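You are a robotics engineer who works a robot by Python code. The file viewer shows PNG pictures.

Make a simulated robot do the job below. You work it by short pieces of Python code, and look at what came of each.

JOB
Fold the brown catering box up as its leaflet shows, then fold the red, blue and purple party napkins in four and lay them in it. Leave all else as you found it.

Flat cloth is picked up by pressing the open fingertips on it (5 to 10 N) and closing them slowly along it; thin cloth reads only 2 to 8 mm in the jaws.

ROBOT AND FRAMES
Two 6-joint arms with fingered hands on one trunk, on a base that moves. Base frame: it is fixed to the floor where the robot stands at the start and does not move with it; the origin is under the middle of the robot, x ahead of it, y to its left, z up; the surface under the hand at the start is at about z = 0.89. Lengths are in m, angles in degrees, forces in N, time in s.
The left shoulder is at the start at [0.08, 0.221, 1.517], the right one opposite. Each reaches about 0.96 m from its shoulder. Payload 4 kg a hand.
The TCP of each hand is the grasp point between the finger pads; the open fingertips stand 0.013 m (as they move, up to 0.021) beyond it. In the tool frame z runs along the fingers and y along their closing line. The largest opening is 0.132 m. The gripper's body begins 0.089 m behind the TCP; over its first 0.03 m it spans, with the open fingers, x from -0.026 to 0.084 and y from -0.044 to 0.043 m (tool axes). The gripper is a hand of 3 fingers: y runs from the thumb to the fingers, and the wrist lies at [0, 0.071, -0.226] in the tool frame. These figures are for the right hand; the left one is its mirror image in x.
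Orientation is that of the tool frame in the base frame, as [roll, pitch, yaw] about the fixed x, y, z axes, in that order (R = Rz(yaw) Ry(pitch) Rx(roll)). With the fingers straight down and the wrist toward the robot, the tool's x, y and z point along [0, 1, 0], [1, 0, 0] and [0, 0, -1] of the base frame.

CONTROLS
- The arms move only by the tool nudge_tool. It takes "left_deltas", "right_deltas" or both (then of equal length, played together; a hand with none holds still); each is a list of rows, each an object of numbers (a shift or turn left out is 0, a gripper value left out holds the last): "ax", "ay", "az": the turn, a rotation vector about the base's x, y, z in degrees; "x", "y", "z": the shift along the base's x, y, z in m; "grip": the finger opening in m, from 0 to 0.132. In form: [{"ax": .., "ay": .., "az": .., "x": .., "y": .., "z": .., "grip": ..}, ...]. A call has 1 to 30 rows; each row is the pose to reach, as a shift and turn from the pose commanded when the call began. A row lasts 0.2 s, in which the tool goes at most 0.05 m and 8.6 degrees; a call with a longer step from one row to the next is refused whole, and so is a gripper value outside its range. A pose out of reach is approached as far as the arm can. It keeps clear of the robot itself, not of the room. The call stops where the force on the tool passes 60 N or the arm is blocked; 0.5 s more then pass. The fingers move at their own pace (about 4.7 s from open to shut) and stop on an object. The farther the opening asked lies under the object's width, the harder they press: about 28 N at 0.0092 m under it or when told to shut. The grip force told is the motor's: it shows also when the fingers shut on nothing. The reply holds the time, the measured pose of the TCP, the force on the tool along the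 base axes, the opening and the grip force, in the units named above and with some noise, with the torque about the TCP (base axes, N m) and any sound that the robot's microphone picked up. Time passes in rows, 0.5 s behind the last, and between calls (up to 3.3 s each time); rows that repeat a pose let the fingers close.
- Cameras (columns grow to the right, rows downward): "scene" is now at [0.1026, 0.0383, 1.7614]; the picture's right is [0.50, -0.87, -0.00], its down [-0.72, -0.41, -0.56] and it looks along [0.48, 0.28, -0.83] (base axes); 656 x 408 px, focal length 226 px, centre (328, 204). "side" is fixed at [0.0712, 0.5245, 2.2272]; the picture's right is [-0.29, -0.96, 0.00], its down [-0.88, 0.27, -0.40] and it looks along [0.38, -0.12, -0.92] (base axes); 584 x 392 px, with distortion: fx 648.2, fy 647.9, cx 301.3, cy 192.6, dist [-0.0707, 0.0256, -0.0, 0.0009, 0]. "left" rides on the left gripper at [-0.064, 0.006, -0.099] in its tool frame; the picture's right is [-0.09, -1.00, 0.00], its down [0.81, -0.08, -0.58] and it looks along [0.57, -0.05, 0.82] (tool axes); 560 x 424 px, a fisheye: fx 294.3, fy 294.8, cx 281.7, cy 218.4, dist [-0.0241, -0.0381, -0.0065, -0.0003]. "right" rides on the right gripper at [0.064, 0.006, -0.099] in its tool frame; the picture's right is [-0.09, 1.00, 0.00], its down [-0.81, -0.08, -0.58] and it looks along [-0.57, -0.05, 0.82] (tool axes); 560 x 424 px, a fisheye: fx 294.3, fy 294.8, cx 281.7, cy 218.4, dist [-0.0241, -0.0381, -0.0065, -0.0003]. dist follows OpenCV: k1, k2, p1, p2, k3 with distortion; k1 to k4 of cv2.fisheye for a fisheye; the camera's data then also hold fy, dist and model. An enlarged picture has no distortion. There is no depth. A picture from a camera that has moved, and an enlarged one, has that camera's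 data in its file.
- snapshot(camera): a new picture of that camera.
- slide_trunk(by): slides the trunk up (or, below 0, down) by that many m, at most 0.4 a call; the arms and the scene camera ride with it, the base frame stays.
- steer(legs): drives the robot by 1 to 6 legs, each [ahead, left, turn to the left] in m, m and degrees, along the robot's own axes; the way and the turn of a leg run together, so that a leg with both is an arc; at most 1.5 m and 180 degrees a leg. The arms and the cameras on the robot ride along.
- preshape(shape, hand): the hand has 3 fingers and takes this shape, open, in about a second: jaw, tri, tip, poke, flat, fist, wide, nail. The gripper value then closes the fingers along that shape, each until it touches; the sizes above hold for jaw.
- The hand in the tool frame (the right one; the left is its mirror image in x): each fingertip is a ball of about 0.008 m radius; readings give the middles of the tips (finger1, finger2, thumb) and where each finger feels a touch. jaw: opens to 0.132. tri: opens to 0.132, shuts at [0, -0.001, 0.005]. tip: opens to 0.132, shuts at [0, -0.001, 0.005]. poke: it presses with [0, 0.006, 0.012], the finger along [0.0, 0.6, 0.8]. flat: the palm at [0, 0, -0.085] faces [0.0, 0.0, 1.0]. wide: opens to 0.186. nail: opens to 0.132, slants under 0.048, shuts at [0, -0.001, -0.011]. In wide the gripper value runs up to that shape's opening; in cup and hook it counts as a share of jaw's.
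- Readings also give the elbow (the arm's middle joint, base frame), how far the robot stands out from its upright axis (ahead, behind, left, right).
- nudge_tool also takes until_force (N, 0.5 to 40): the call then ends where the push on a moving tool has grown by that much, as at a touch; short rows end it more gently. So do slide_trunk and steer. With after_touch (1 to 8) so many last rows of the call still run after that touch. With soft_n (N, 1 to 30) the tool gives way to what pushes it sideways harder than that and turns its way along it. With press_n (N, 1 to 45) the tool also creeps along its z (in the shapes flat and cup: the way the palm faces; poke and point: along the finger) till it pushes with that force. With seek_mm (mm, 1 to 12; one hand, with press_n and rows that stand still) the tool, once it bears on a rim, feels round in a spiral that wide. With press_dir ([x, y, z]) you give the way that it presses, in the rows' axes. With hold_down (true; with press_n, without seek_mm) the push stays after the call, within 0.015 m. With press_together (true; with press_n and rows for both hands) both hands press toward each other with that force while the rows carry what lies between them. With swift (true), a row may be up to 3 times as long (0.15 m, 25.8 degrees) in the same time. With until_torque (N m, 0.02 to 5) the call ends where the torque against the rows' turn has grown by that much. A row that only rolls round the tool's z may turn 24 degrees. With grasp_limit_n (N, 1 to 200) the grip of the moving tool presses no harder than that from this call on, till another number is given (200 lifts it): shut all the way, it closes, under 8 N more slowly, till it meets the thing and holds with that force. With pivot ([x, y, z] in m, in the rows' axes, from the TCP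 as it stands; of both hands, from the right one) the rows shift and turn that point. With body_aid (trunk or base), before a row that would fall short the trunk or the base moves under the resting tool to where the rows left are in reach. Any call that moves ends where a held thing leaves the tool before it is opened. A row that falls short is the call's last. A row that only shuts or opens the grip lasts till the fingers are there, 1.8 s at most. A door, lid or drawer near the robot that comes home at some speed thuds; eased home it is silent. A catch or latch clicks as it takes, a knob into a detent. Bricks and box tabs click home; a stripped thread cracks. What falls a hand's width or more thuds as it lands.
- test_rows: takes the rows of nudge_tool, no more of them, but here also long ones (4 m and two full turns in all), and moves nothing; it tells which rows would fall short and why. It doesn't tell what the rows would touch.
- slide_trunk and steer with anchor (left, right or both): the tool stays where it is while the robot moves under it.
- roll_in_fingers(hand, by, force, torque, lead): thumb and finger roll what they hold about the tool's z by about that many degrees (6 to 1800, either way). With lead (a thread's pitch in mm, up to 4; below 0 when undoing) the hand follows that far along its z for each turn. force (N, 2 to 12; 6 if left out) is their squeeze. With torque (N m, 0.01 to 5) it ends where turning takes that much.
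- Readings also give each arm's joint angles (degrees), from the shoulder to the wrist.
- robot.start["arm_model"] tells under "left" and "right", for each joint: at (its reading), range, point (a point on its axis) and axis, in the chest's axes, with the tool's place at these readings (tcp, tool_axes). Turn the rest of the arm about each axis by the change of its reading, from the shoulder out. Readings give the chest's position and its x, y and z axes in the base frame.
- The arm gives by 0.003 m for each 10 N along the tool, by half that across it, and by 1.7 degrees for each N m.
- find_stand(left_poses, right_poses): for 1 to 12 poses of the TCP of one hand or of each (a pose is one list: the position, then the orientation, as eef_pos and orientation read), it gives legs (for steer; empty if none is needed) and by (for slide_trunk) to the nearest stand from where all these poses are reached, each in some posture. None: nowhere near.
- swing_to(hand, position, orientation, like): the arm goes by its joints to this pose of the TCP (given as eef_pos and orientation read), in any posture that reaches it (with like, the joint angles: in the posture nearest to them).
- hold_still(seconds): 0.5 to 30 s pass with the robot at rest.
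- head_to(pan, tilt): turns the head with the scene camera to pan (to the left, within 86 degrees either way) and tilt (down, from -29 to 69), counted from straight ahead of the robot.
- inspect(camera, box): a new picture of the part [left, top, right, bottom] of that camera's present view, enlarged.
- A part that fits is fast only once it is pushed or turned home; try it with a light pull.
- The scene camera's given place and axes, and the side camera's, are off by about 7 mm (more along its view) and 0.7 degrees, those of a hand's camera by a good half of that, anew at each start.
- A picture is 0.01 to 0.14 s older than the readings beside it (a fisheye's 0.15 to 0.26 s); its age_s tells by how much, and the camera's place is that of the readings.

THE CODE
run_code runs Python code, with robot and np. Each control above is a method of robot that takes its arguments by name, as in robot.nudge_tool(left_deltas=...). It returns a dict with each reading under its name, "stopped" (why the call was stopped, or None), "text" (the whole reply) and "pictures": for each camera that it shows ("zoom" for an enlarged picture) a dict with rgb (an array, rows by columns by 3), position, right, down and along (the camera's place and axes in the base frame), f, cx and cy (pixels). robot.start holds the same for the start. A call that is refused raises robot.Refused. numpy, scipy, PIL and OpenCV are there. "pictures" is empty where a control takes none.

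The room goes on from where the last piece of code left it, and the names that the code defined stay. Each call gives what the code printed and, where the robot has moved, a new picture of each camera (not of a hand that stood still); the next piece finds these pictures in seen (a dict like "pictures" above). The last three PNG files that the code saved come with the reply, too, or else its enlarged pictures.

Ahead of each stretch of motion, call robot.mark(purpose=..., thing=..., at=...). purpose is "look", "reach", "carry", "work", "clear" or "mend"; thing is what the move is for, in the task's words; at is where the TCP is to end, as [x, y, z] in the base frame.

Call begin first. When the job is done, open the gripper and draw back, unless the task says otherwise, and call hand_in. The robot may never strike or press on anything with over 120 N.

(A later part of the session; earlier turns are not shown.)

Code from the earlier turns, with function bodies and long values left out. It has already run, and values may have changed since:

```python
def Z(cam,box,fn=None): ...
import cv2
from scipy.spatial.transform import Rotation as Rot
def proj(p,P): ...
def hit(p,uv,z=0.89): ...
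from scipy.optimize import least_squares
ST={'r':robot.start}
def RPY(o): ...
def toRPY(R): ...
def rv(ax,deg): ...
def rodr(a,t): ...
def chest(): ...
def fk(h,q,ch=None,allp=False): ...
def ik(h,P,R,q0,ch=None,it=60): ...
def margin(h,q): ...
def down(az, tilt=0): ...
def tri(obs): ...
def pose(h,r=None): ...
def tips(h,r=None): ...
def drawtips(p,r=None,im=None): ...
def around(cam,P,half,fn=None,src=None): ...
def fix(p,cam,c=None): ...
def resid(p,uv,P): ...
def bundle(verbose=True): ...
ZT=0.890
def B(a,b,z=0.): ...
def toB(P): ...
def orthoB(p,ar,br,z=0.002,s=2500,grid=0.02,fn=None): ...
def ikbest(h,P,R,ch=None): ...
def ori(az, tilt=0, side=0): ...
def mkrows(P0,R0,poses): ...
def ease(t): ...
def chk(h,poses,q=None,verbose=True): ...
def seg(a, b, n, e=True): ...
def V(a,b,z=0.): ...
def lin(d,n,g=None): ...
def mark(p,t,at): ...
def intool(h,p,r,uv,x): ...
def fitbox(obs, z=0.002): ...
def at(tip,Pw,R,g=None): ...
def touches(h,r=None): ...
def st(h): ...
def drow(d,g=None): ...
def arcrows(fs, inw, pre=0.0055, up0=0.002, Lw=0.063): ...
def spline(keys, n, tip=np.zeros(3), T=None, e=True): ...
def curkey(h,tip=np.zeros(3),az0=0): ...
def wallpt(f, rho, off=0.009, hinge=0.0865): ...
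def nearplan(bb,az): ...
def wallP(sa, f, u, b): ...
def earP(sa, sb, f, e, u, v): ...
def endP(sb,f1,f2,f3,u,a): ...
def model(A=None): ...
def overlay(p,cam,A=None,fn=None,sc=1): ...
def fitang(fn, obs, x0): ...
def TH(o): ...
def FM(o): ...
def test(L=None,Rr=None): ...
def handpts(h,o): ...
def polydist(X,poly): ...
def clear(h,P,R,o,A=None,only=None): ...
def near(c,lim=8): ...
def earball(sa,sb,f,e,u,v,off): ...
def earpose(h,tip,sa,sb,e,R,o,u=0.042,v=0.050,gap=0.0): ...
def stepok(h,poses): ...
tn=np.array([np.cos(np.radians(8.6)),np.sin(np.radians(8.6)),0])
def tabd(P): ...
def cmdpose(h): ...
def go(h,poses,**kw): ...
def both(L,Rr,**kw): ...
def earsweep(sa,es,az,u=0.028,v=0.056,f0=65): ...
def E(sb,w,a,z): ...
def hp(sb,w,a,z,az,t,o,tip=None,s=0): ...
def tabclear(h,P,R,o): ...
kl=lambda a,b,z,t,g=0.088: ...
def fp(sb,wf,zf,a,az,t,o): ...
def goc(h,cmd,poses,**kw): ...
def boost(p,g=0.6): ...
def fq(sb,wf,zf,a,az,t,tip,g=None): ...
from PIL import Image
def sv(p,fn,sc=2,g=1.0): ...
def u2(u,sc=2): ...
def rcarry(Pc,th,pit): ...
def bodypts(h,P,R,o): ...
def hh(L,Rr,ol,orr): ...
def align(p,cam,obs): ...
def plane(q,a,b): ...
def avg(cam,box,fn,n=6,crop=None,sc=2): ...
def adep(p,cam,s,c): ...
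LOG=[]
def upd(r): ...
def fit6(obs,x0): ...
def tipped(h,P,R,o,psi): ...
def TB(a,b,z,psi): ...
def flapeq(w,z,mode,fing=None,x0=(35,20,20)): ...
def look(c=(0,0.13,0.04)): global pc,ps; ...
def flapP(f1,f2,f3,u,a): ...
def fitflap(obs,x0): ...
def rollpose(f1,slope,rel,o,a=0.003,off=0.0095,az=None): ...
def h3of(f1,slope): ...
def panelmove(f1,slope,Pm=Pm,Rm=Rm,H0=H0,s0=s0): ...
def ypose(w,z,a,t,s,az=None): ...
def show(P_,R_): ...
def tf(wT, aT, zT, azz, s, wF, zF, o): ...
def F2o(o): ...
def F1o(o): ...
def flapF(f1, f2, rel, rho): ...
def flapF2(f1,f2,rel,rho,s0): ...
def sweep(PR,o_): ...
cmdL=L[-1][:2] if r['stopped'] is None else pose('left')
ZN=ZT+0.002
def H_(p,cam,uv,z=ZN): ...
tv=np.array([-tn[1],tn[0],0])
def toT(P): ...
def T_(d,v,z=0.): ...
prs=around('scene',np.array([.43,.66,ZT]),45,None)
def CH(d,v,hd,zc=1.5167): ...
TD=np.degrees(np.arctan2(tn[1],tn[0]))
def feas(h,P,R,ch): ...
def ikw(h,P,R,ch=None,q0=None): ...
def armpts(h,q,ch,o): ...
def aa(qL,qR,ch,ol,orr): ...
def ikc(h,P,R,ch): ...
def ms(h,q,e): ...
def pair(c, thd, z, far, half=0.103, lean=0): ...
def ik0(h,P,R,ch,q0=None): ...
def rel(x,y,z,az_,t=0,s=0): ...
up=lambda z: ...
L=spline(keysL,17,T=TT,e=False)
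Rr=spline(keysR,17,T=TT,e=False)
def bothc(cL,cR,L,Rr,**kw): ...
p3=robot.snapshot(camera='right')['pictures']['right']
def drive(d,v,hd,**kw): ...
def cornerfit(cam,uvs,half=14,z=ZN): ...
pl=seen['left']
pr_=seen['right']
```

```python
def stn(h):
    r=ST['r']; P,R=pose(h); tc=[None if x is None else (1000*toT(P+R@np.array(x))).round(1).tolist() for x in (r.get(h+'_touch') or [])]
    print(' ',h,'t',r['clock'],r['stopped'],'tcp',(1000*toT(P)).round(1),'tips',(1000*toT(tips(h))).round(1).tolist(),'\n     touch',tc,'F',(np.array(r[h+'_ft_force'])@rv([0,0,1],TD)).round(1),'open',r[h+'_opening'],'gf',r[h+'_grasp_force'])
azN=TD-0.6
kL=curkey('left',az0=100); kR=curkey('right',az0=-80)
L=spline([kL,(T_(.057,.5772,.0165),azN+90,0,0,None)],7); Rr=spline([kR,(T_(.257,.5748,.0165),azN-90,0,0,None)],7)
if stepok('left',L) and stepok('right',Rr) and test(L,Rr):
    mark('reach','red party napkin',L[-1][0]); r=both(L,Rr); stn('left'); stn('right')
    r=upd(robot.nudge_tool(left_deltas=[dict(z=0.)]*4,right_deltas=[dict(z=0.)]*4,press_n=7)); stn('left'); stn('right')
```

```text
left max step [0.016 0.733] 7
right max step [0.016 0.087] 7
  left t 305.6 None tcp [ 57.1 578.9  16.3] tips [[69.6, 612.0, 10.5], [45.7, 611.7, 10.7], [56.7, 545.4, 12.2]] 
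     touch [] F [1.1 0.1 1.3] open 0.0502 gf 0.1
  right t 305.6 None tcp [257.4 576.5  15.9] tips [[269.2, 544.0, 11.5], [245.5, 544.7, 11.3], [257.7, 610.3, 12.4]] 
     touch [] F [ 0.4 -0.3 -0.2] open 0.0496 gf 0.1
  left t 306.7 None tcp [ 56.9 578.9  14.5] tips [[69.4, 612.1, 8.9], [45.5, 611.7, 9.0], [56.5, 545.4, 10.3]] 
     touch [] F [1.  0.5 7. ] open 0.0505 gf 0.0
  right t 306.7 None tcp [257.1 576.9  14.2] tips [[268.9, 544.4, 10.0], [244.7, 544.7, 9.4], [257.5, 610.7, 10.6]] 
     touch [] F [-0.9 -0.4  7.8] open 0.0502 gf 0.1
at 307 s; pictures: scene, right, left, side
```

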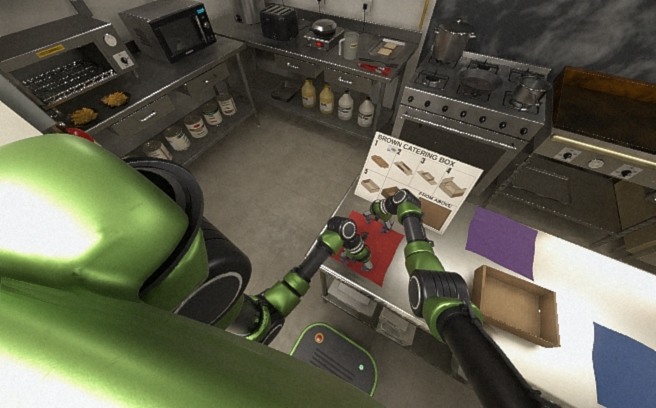

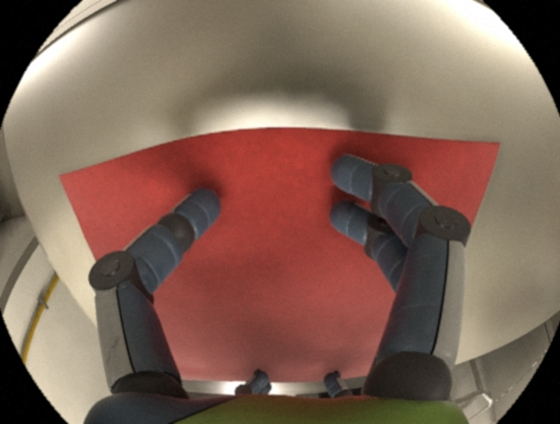

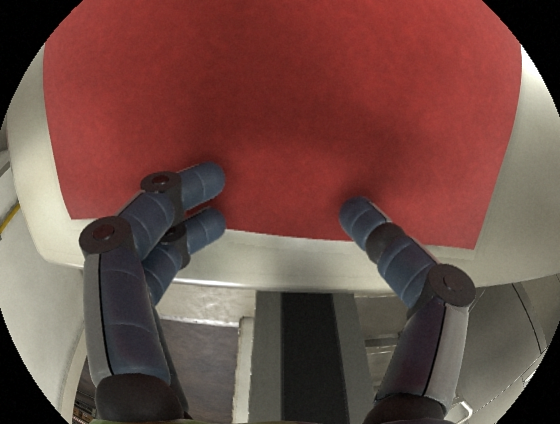

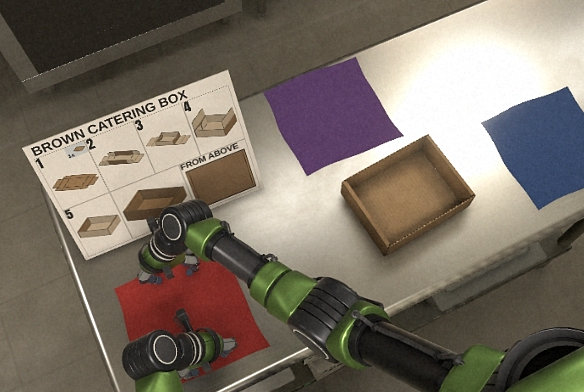

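```python
for h in ('left','right'):
    dF=np.array(LOG[-1][h+'_ft_force'])-LOG[-2][h+'_ft_force']; dM=np.array(LOG[-1][h+'_moment'])-LOG[-2][h+'_moment']; R_=pose(h)[1]
    f=R_.T@dF; m=R_.T@dM; print(h,'F tool',f.round(2),'M tool',m.round(3),'centre of pressure y',((m[0]+0.013*f[1])/f[2]).round(4),'x',((-m[1]+0.013*f[0])/f[2]).round(4),LOG[-1][h+'_fingertips'],LOG[-2][h+'_fingertips'])
print(ST['r']['text'])
```

```text
left F tool [ 0.15  0.32 -5.7 ] M tool [-0.212  0.    -0.01 ] centre of pressure y 0.0365 x -0.0003 [[-0.0122, 0.0333, 0.0056], [0.0117, 0.0327, 0.0054], [0.0001, -0.0335, 0.0043]] [[-0.0122, 0.0333, 0.0056], [0.0117, 0.0327, 0.0054], [0.0001, -0.0335, 0.0043]]
right F tool [-1.19  0.15 -8.01] M tool [-0.226  0.028  0.029] centre of pressure y 0.028 x 0.0054 [[0.012, 0.0324, 0.0044], [-0.0122, 0.0323, 0.0048], [0.0001, -0.0338, 0.0035]] [[0.012, 0.0324, 0.0044], [-0.0117, 0.0319, 0.0046], [0.0001, -0.0338, 0.0035]]
clock: 306.7
left_eef_pos: [0.328, 0.6351, 0.9045]
left_orientation: [-179.9, 0.1, -171.9]
left_ft_force: [0.9, 0.6, 7.0]
left_mean force: [1.24, 0.35, 3.17]
left_moment: [0.13, 0.13, -0.04]
left_opening: 0.0505
left_grasp_force: 0.0
left_shape: jaw
left_fingertips: [[-0.0122, 0.0333, 0.0056], [0.0117, 0.0327, 0.0054], [0.0001, -0.0335, 0.0043]]
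left_joint angles: [-8.3, -7.5, 0.0, 102.3, 39.6, -88.4, 99.0]
left_elbow: [-0.028, 0.704, 1.14]
right_eef_pos: [0.5263, 0.6631, 0.9042]
right_orientation: [179.8, -0.3, 8.2]
right_ft_force: [-0.8, -0.5, 7.8]
right_mean force: [-0.4, -0.44, 4.79]
right_moment: [-0.16, 0.01, 0.0]
right_opening: 0.0502
right_grasp_force: 0.1
right_shape: jaw
right_fingertips: [[0.012, 0.0324, 0.0044], [-0.0122, 0.0323, 0.0048], [0.0001, -0.0338, 0.0035]]
right_joint angles: [-25.5, 37.9, 0.0, 39.1, 40.0, -63.5, 101.4]
right_elbow: [0.264, 0.412, 1.244]
left joints allow a turn about the tool's z of: [40.0, -60.0]
right joints allow a turn about the tool's z of: [50.0, -10.0]
trunk travel left (down, up): [-0.769, 0.071]
robot x, y, heading: [-0.0625, 0.4737, 8.5]
stands out: [0.7, 0.29, 0.3, 0.32]
chest position: [-0.0615, 0.4749, 1.5169]
chest axes: [[0.9894, 0.1453, -0.0011], [-0.1453, 0.9894, -0.0004], [0.001, 0.0006, 1.0]]
head pan, tilt: [30.0, 55.7]
at 307 s; pictures: none, as the robot has not moved
```

```python
BASE={h:(np.array(LOG[-2][h+'_ft_force']),np.array(LOG[-2][h+'_moment'])) for h in ('left','right')}
def cop(h):
    r=ST['r']; R_=pose(h)[1]; f=R_.T@(np.array(r[h+'_ft_force'])-BASE[h][0]); m=R_.T@(np.array(r[h+'_moment'])-BASE[h][1])
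    print('    ',h,'F tool',f.round(1),'M',m.round(3),'cop y',round(1000*(m[0]+0.013*f[1])/f[2],1),'tips',r[h+'_fingertips'])
def trow(h,t,g=None,dz=0.):
    w=pose(h)[1][:,0]*t; d=dict(ax=float(w[0]),ay=float(w[1]),az=float(w[2]),z=float(dz))
    if g is not None: d['grip']=float(g)
    return d
print(curkey('left',az0=100)[2], np.round(Rot.from_matrix(ori(100,-1.5)@ori(100,0).T).as_rotvec()@ori(100,0)[:,0]*57.3,2))
mark('work','red party napkin',pose('left')[0])
r=upd(robot.nudge_tool(left_deltas=[trow('left',-1.7)]*2,right_deltas=[trow('right',-1.6)]*2))
for h in ('left','right'): stn(h); cop(h)
```

```text
0.09999984769117493 -1.5
  left t 307.7 None tcp [ 56.9 577.9  15.4] tips [[69.5, 611.2, 10.7], [45.6, 610.9, 10.8], [56.4, 544.5, 10.2]] 
     touch [] F [ 0.8 -0.1  6.4] open 0.0496 gf 0.0
     left F tool [ 0.3 -0.1 -5.1] M [ 0.158  0.022 -0.01 ] cop y -30.7 tips [[-0.0122, 0.0333, 0.0056], [0.0117, 0.0327, 0.0054], [0.0001, -0.0335, 0.0043]]
  right t 307.7 None tcp [257.3 577.2  14.7] tips [[269.1, 544.7, 10.9], [244.9, 544.9, 10.5], [257.6, 611.0, 10.6]] 
     touch [] F [-0.6 -0.5  8. ] open 0.0499 gf 0.1
     right F tool [-0.9  0.4 -8.2] M [ 0.28   0.021 -0.03 ] cop y -34.8 tips [[0.012, 0.0324, 0.0044], [-0.0122, 0.0323, 0.0048], [0.0001, -0.0338, 0.0035]]
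at 308 s; pictures: scene, side
```

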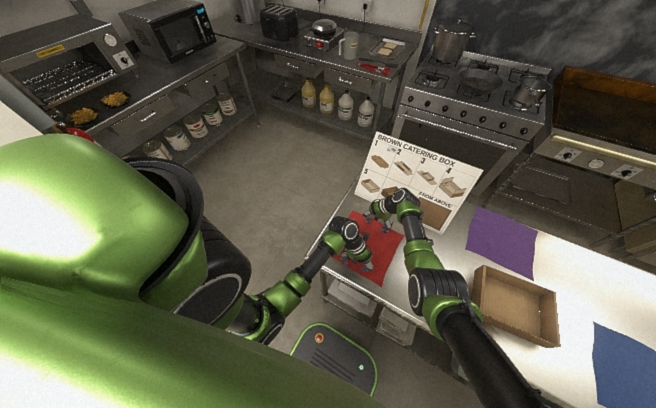

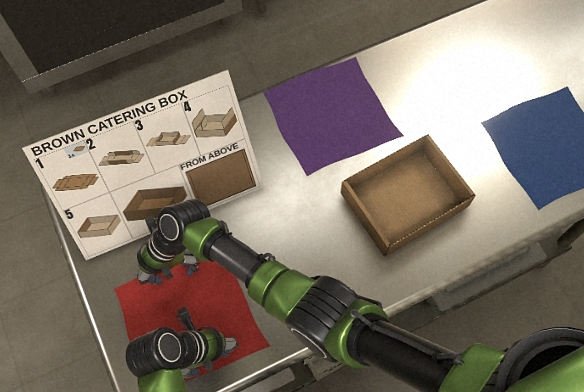

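```python
print(curkey('left',az0=100)[2],curkey('right',az0=-80)[2])
r=upd(robot.nudge_tool(left_deltas=[trow('left',1.25,dz=-.001)]*2,right_deltas=[trow('right',1.05,dz=-.0003)]*2))
for h in ('left','right'): stn(h); cop(h)
print(curkey('left',az0=100)[2],curkey('right',az0=-80)[2])
```

```text
-1.4999977148478514 -0.9999999999999957
  left t 308.7 None tcp [ 56.9 578.2  14.4] tips [[69.4, 611.4, 8.9], [45.5, 611.0, 9.1], [56.4, 544.7, 10.0]] 
     touch [] F [ 0.9 -0.1  8.9] open 0.0499 gf 0.1
     left F tool [ 0.2 -0.2 -7.6] M [-0.041  0.004  0.   ] cop y 5.8 tips [[-0.0122, 0.0333, 0.0056], [0.0117, 0.0327, 0.0054], [0.0001, -0.0335, 0.0043]]
  right t 308.7 None tcp [257.5 577.   14.5] tips [[269.1, 544.5, 10.2], [244.9, 544.8, 9.8], [257.9, 610.8, 10.9]] 
     touch [] F [-0.3 -0.9  7.7] open 0.0496 gf 0.2
     right F tool [-0.7  0.6 -7.9] M [0.157 0.032 0.01 ] cop y -20.9 tips [[0.012, 0.0324, 0.0044], [-0.0122, 0.0323, 0.0048], [0.0001, -0.0338, 0.0035]]
-0.19999999999999457 -0.19999969538141488
at 309 s; pictures: scene, side
```

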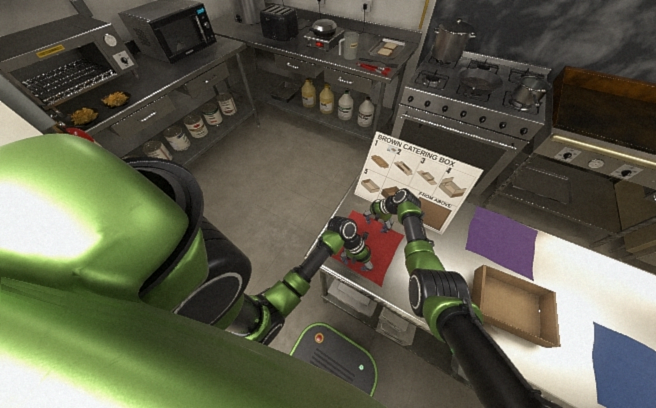

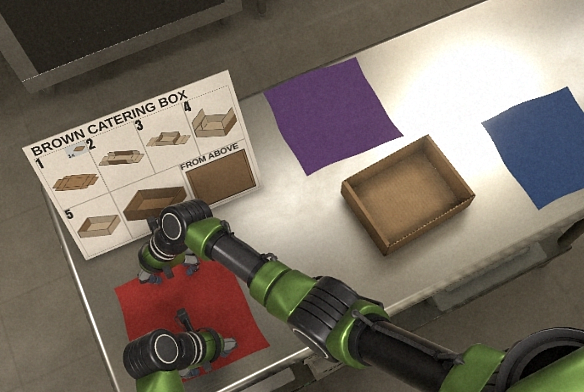

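```python
mark('work','red party napkin',pose('left')[0])
gs=[.046,.042,.038,.034,.030,.026]
r=upd(robot.nudge_tool(left_deltas=[trow('left',-.05,g_) for g_ in gs],right_deltas=[trow('right',.15,g_) for g_ in gs]))
for h in ('left','right'): stn(h); cop(h)
def handpics():
    global pl,pr_
    pl=robot.snapshot(camera='left')['pictures']['left']; pr_=robot.snapshot(camera='right')['pictures']['right']
    Image.fromarray(cv2.resize(boost(pl,0.8),None,fx=2,fy=2,interpolation=cv2.INTER_CUBIC)).save('s1.png'); Image.fromarray(cv2.resize(boost(pr_,0.8),None,fx=2,fy=2,interpolation=cv2.INTER_CUBIC)).save('s2.png')
def sidepic(P,half=90,fn='s3.png',cam='side'):
    p=around(cam,P,half,None,src=robot.snapshot(camera=cam)['pictures'][cam]); Image.fromarray(cv2.resize(boost(p,0.75),None,fx=2,fy=2,interpolation=cv2.INTER_CUBIC)).save(fn); return p
handpics(); pc=sidepic(T_(.157,.577,0),50,cam='scene')
```

```text
left t 312.3 None tcp [ 57.1 578.   14.2] tips [[69.2, 596.6, 9.4], [45.5, 596.8, 9.4], [56.1, 559.8, 10.6]] 
     touch [] F [ 1.3 -0.3  7.5] open 0.0238 gf 1.0
     left F tool [-0.2 -0.4 -6.2] M [ 0.081  0.001 -0.01 ] cop y -12.1 tips [[-0.0118, 0.0188, 0.0049], [0.0119, 0.0187, 0.0048], [0.0008, -0.0182, 0.0036]]
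  right t 312.3 None tcp [257.4 577.   13.1] tips [[269.3, 559.6, 9.2], [245.7, 561.3, 9.2], [257.8, 592.8, 10.3]] 
     touch [] F [ 0.  -0.4  5.9] open 0.0217 gf 1.3
     right F tool [-0.3  0.2 -6.1] M [-0.091 -0.003  0.03 ] cop y 14.4 tips [[0.0121, 0.0173, 0.0041], [-0.0115, 0.0158, 0.004], [0.0003, -0.0158, 0.0027]]
at 312 s; pictures: scene, right, left, side, s1.png, s2.png, s3.png
```

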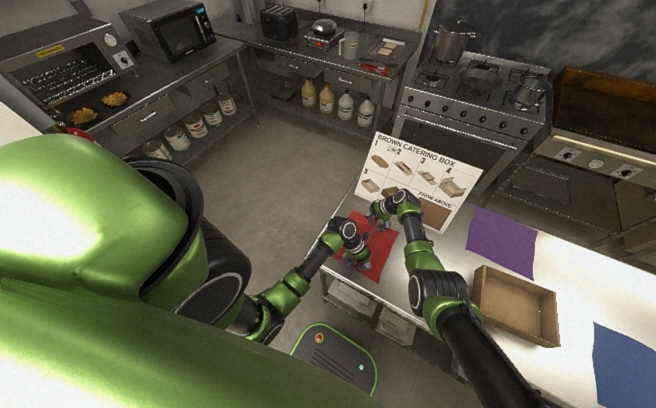

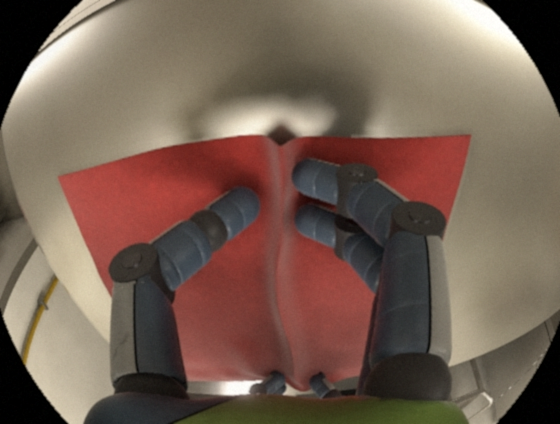

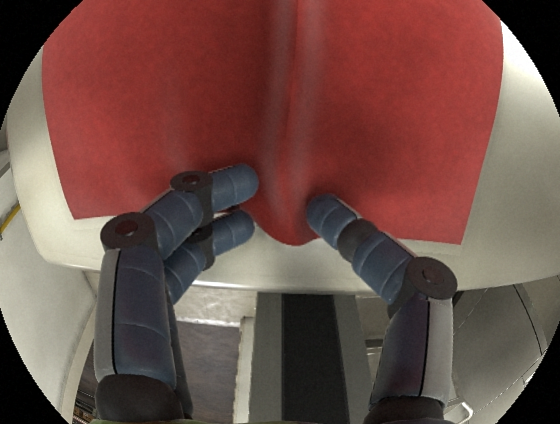

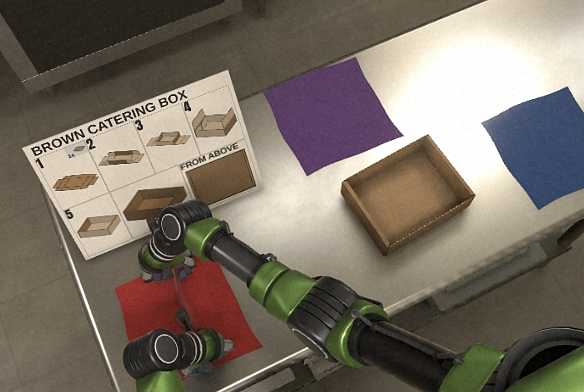

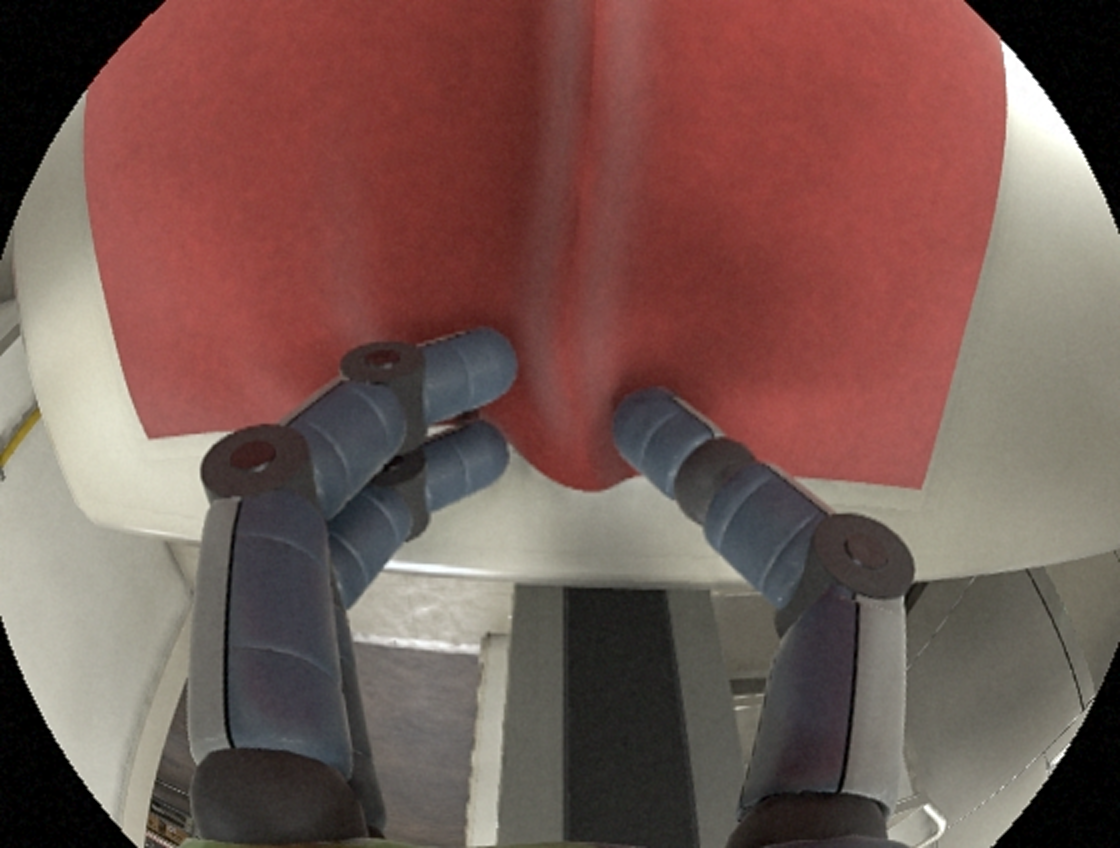

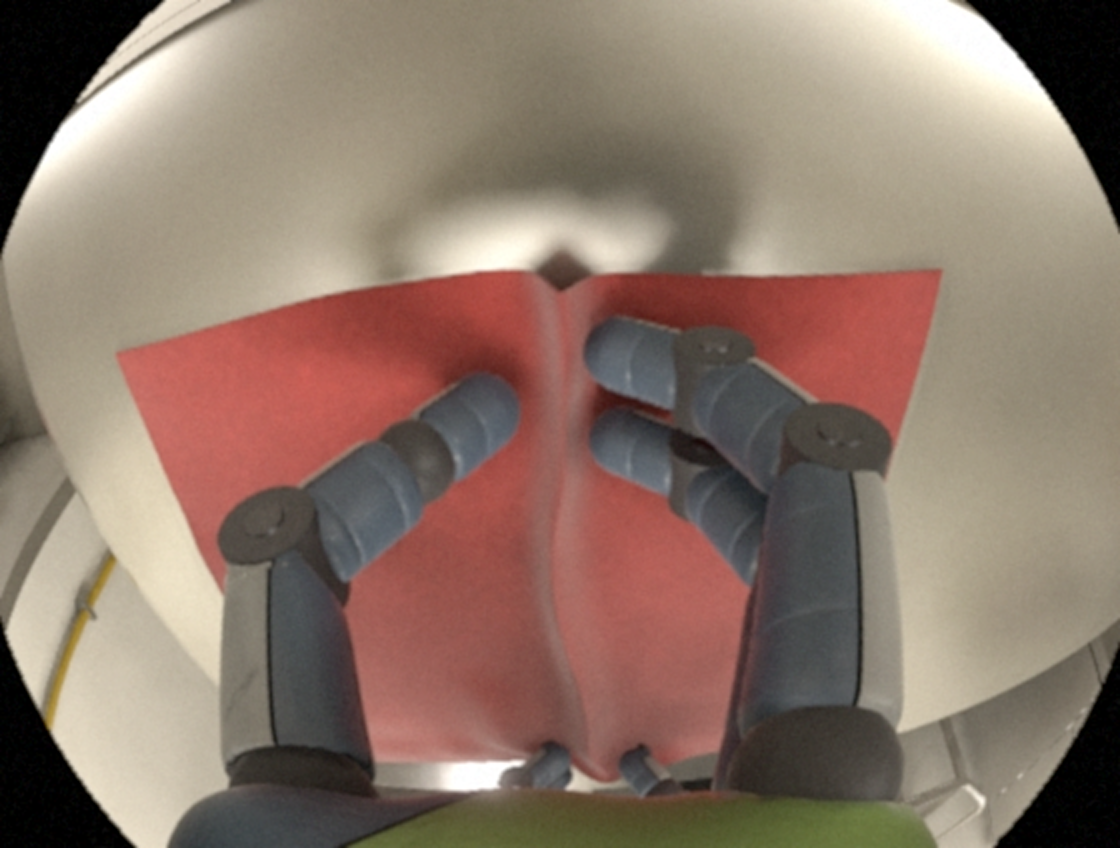

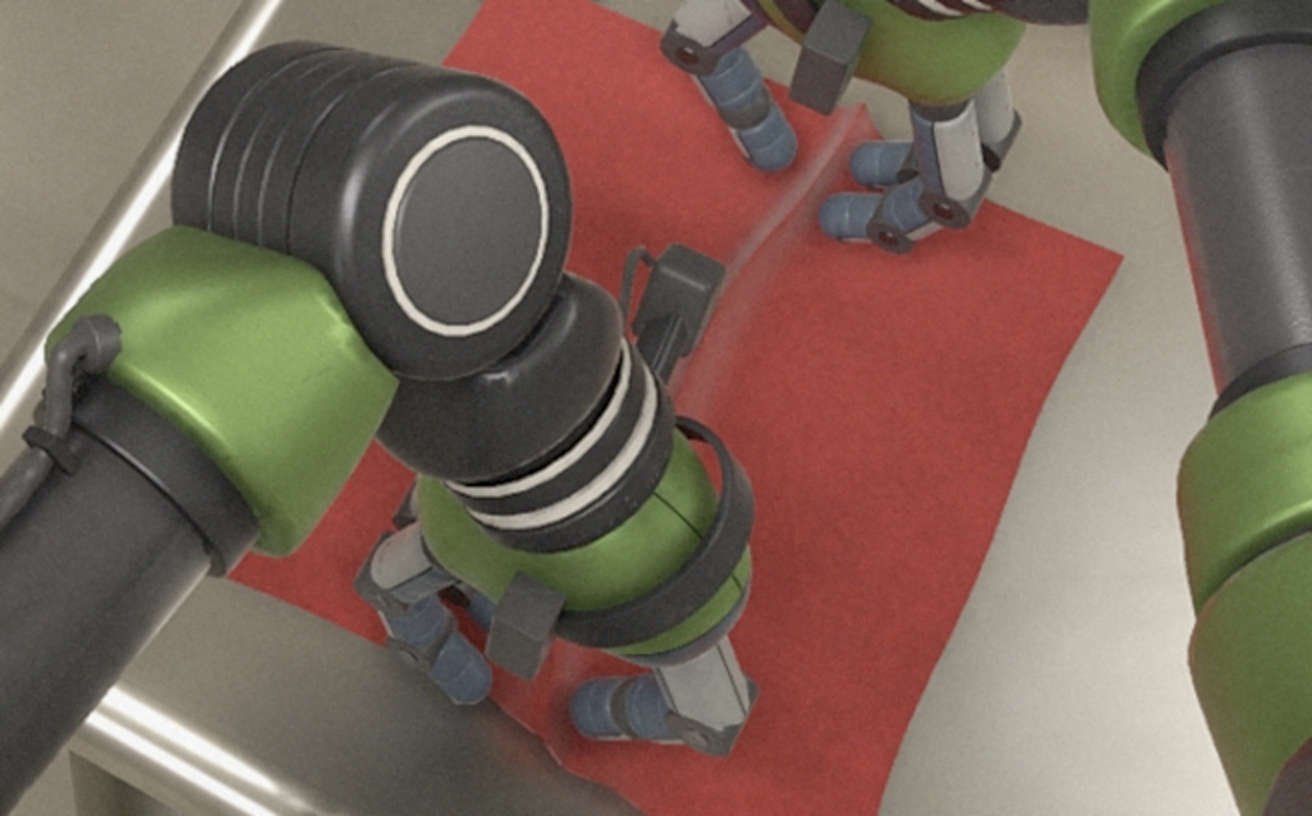

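```python
def cm(p,cam,uv,z=ZN): return (1000*toT(hit(fix(p,cam),u2(uv),z))).round(1)[:2]
print('NL',cm(pl,'left',(147,438)),'NR',cm(pl,'left',(922,489)),'FL',cm(pr_,'right',(117,353)),'FR',cm(pr_,'right',(942,269)))
p0l=LOGP=None
p4=avg('left',[200,130,380,270],'s1.png',3); p5=avg('right',[210,100,370,260],'s2.png',3)
```

```text
NL [ 36.  699.6] NR [ 35.9 469.4] FL [284.2 699. ] FR [282.5 475.5]
at 312 s; pictures: s1.png, s2.png
```

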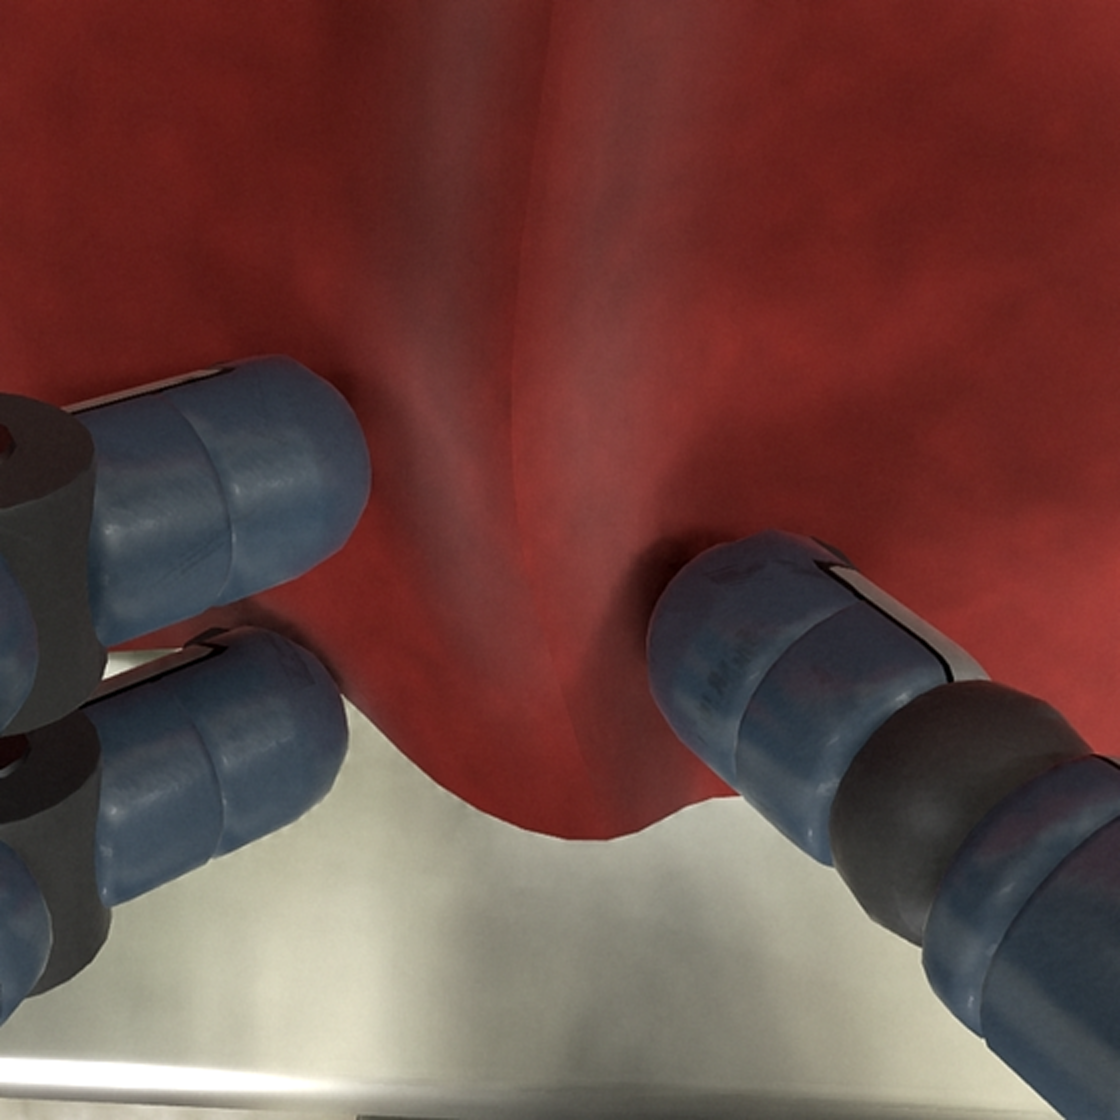

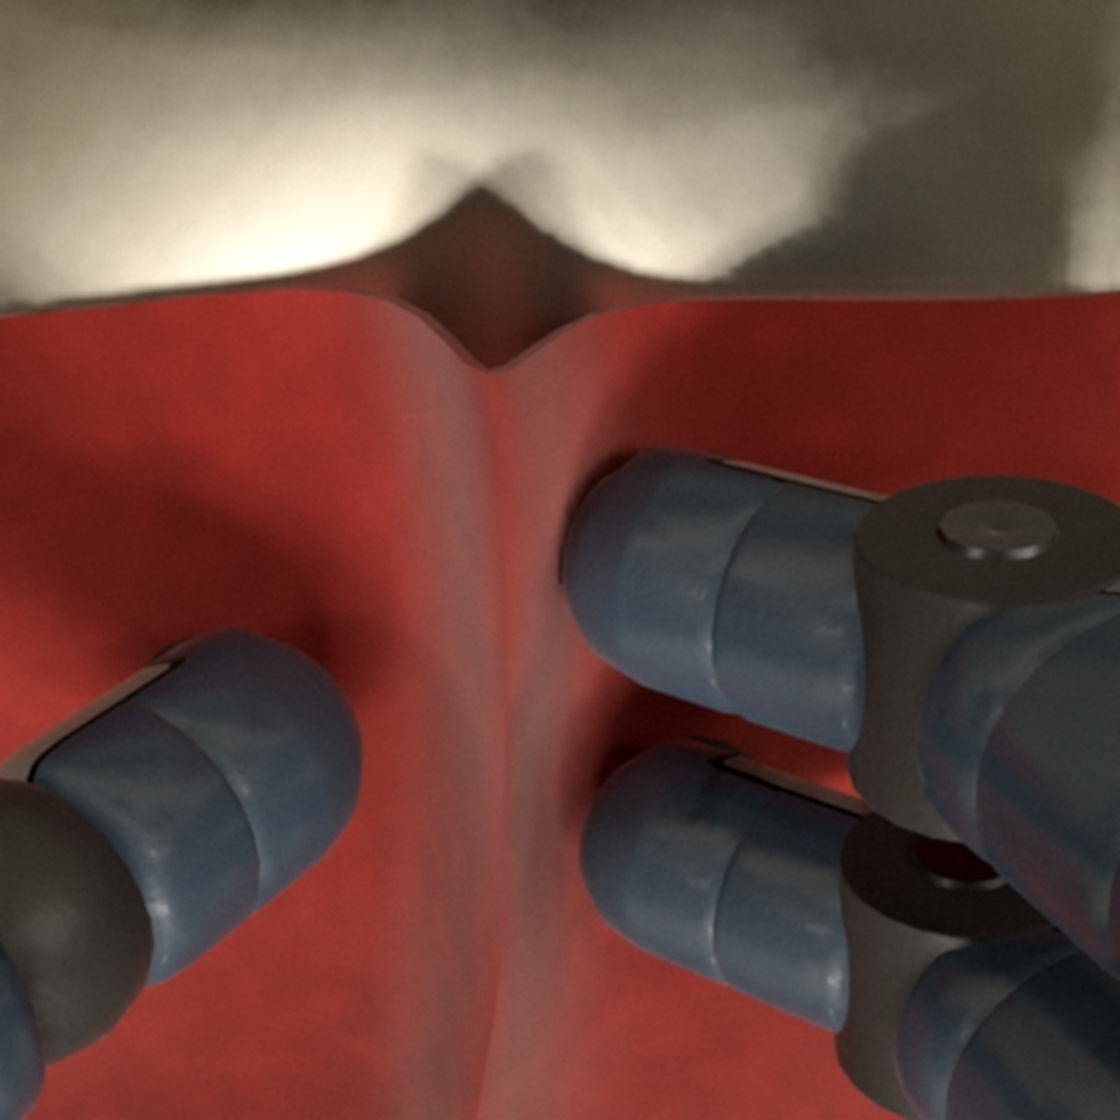

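```python
f5=fix(p5,'right')
def mir(f,uv,uvm):
    r_=least_squares(lambda x:np.r_[proj(f,np.array([x[0],x[1],ZT+x[2]]))-u2(uv),proj(f,np.array([x[0],x[1],ZT-x[2]]))-u2(uvm)],np.r_[hit(f,u2(uv),ZT+.01)[:2],.01]); return (1000*toT(np.array([r_.x[0],r_.x[1],ZT+r_.x[2]]))).round(1),r_.fun.round(1)
print('apex',mir(f5,(490,371),(482,185)))
print('flat',mir(f5,(1000,296),(1000,281)),mir(f5,(100,308),(100,296)))
for uv in ((300,290),(400,300),(440,328),(560,333),(610,312),(700,296)): print(uv,(1000*toT(hit(f5,u2(uv),ZT+.002))).round(1))
p6=avg('right',[255,120,310,160],'s1.png',4)
p7=avg('side',[150,255,215,330],'s2.png',4)
```

```text
apex (array([285.4, 570.6,  18.4]), array([-1.4,  0. ,  1.7, -0. ]))
flat (array([280.5, 537.1,   1. ]), array([ 1.7, -1.2, -1.8,  1.2])) (array([285.6, 596. ,   0.9]), array([-1.2, -0.6,  1.2,  0.6]))
(300, 290) [285.7 582.6   2. ]
(400, 300) [284.4 576.2   2. ]
(440, 328) [282.3 573.9   2. ]
(560, 333) [281.2 566.1   2. ]
(610, 312) [282.2 562.8   2. ]
(700, 296) [282.7 556.9   2. ]
at 312 s; pictures: s1.png, s2.png
```

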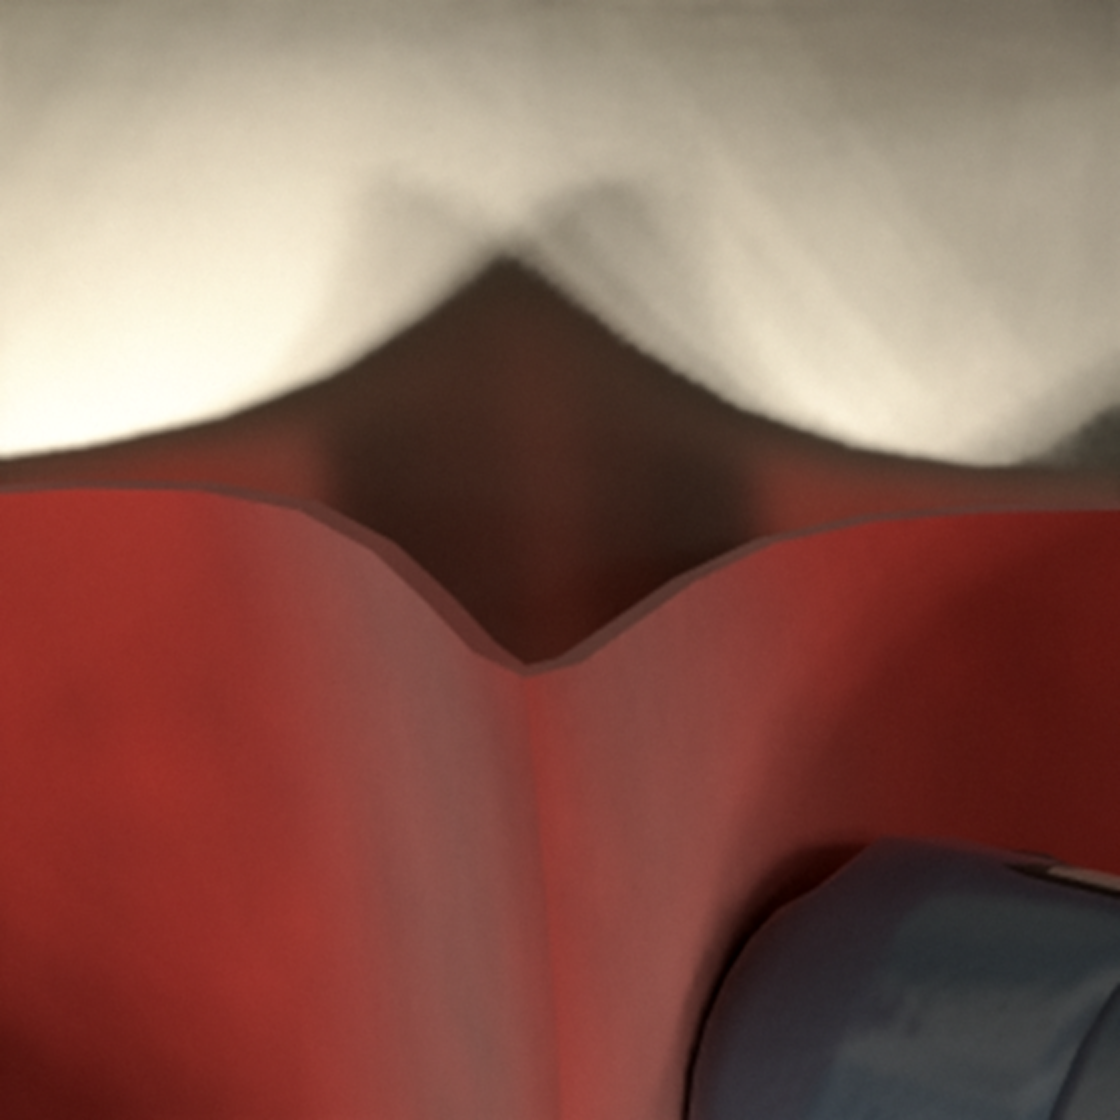

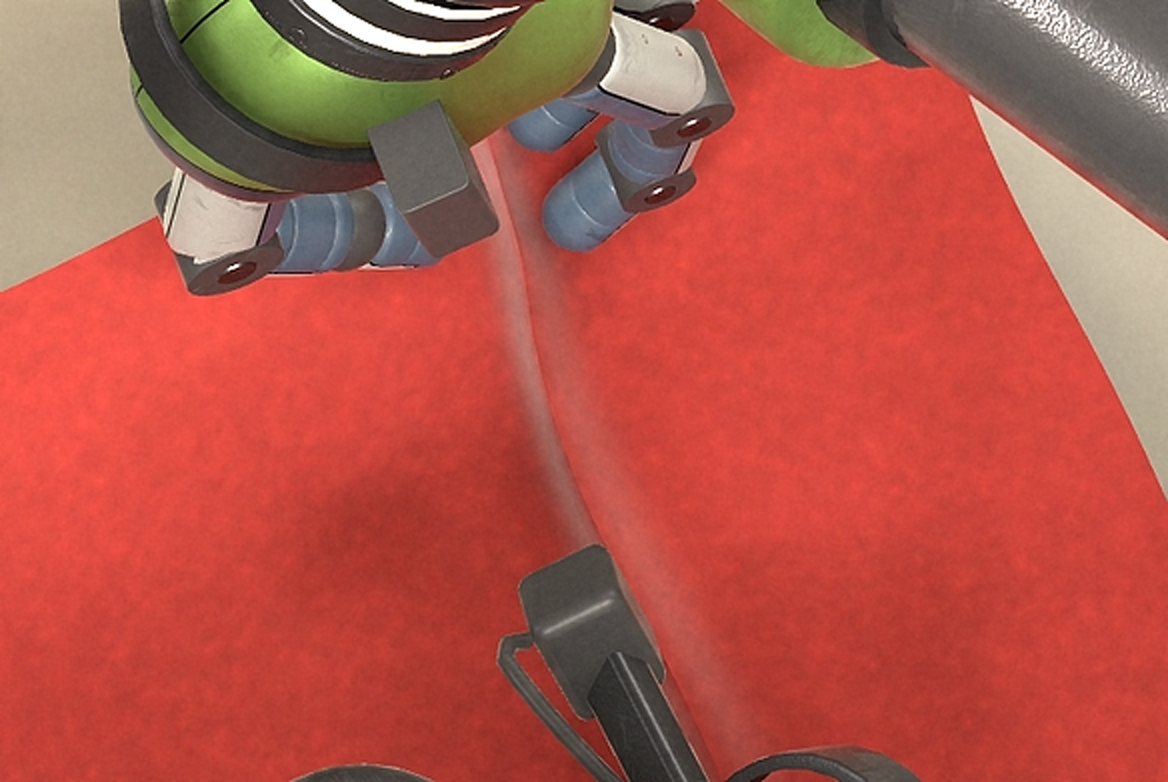

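```python
def trow2(h,t,dv,g,dz=0.,dd=0.):
    d=trow(h,t,g,dz); p=tv*dv+tn*dd; d['x']=float(p[0]); d['y']=float(p[1]); return d
oo=[.029,.0345,.040,.045,.050]; n=len(oo)
mark('mend','red party napkin',pose('left')[0]-tv*.016)
r=upd(robot.nudge_tool(left_deltas=[trow2('left',-.7,-.0165*(i+1)/n,g_,dz=.0003) for i,g_ in enumerate(oo)],right_deltas=[trow2('right',.7,-.0175*(i+1)/n,g_,dz=.0003) for i,g_ in enumerate(oo)]))
for h in ('left','right'): stn(h); cop(h)
handpics(); pc=sidepic(T_(.157,.577,0),50,cam='scene')
```

```text
left t 314.1 None tcp [ 57.4 561.2  14. ] tips [[69.6, 590.5, 9.0], [45.2, 590.2, 10.7], [56.8, 527.0, 10.3]] 
     touch [] F [ 1.  -0.1  4.2] open 0.0484 gf 11.8
     left F tool [ 0.1 -0.2 -2.9] M [ 0.164 -0.017 -0.021] cop y -55.4 tips [[-0.0118, 0.0293, 0.0054], [0.0126, 0.0288, 0.0037], [0.0002, -0.0343, 0.0032]]
  right t 314.1 None tcp [257.2 558.9  13.1] tips [[268.9, 529.9, 9.3], [244.4, 530.7, 8.7], [257.0, 584.7, 11.1]] 
     touch [] F [ 0.1 -0.   2.8] open 0.0435 gf 0.1
     right F tool [-0.3 -0.2 -3. ] M [-0.218  0.04   0.031] cop y 73.5 tips [[0.012, 0.0289, 0.0039], [-0.0125, 0.0283, 0.0045], [-0.0005, -0.0258, 0.0019]]
at 315 s; pictures: scene, right, left, side, s1.png, s2.png, s3.png
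```

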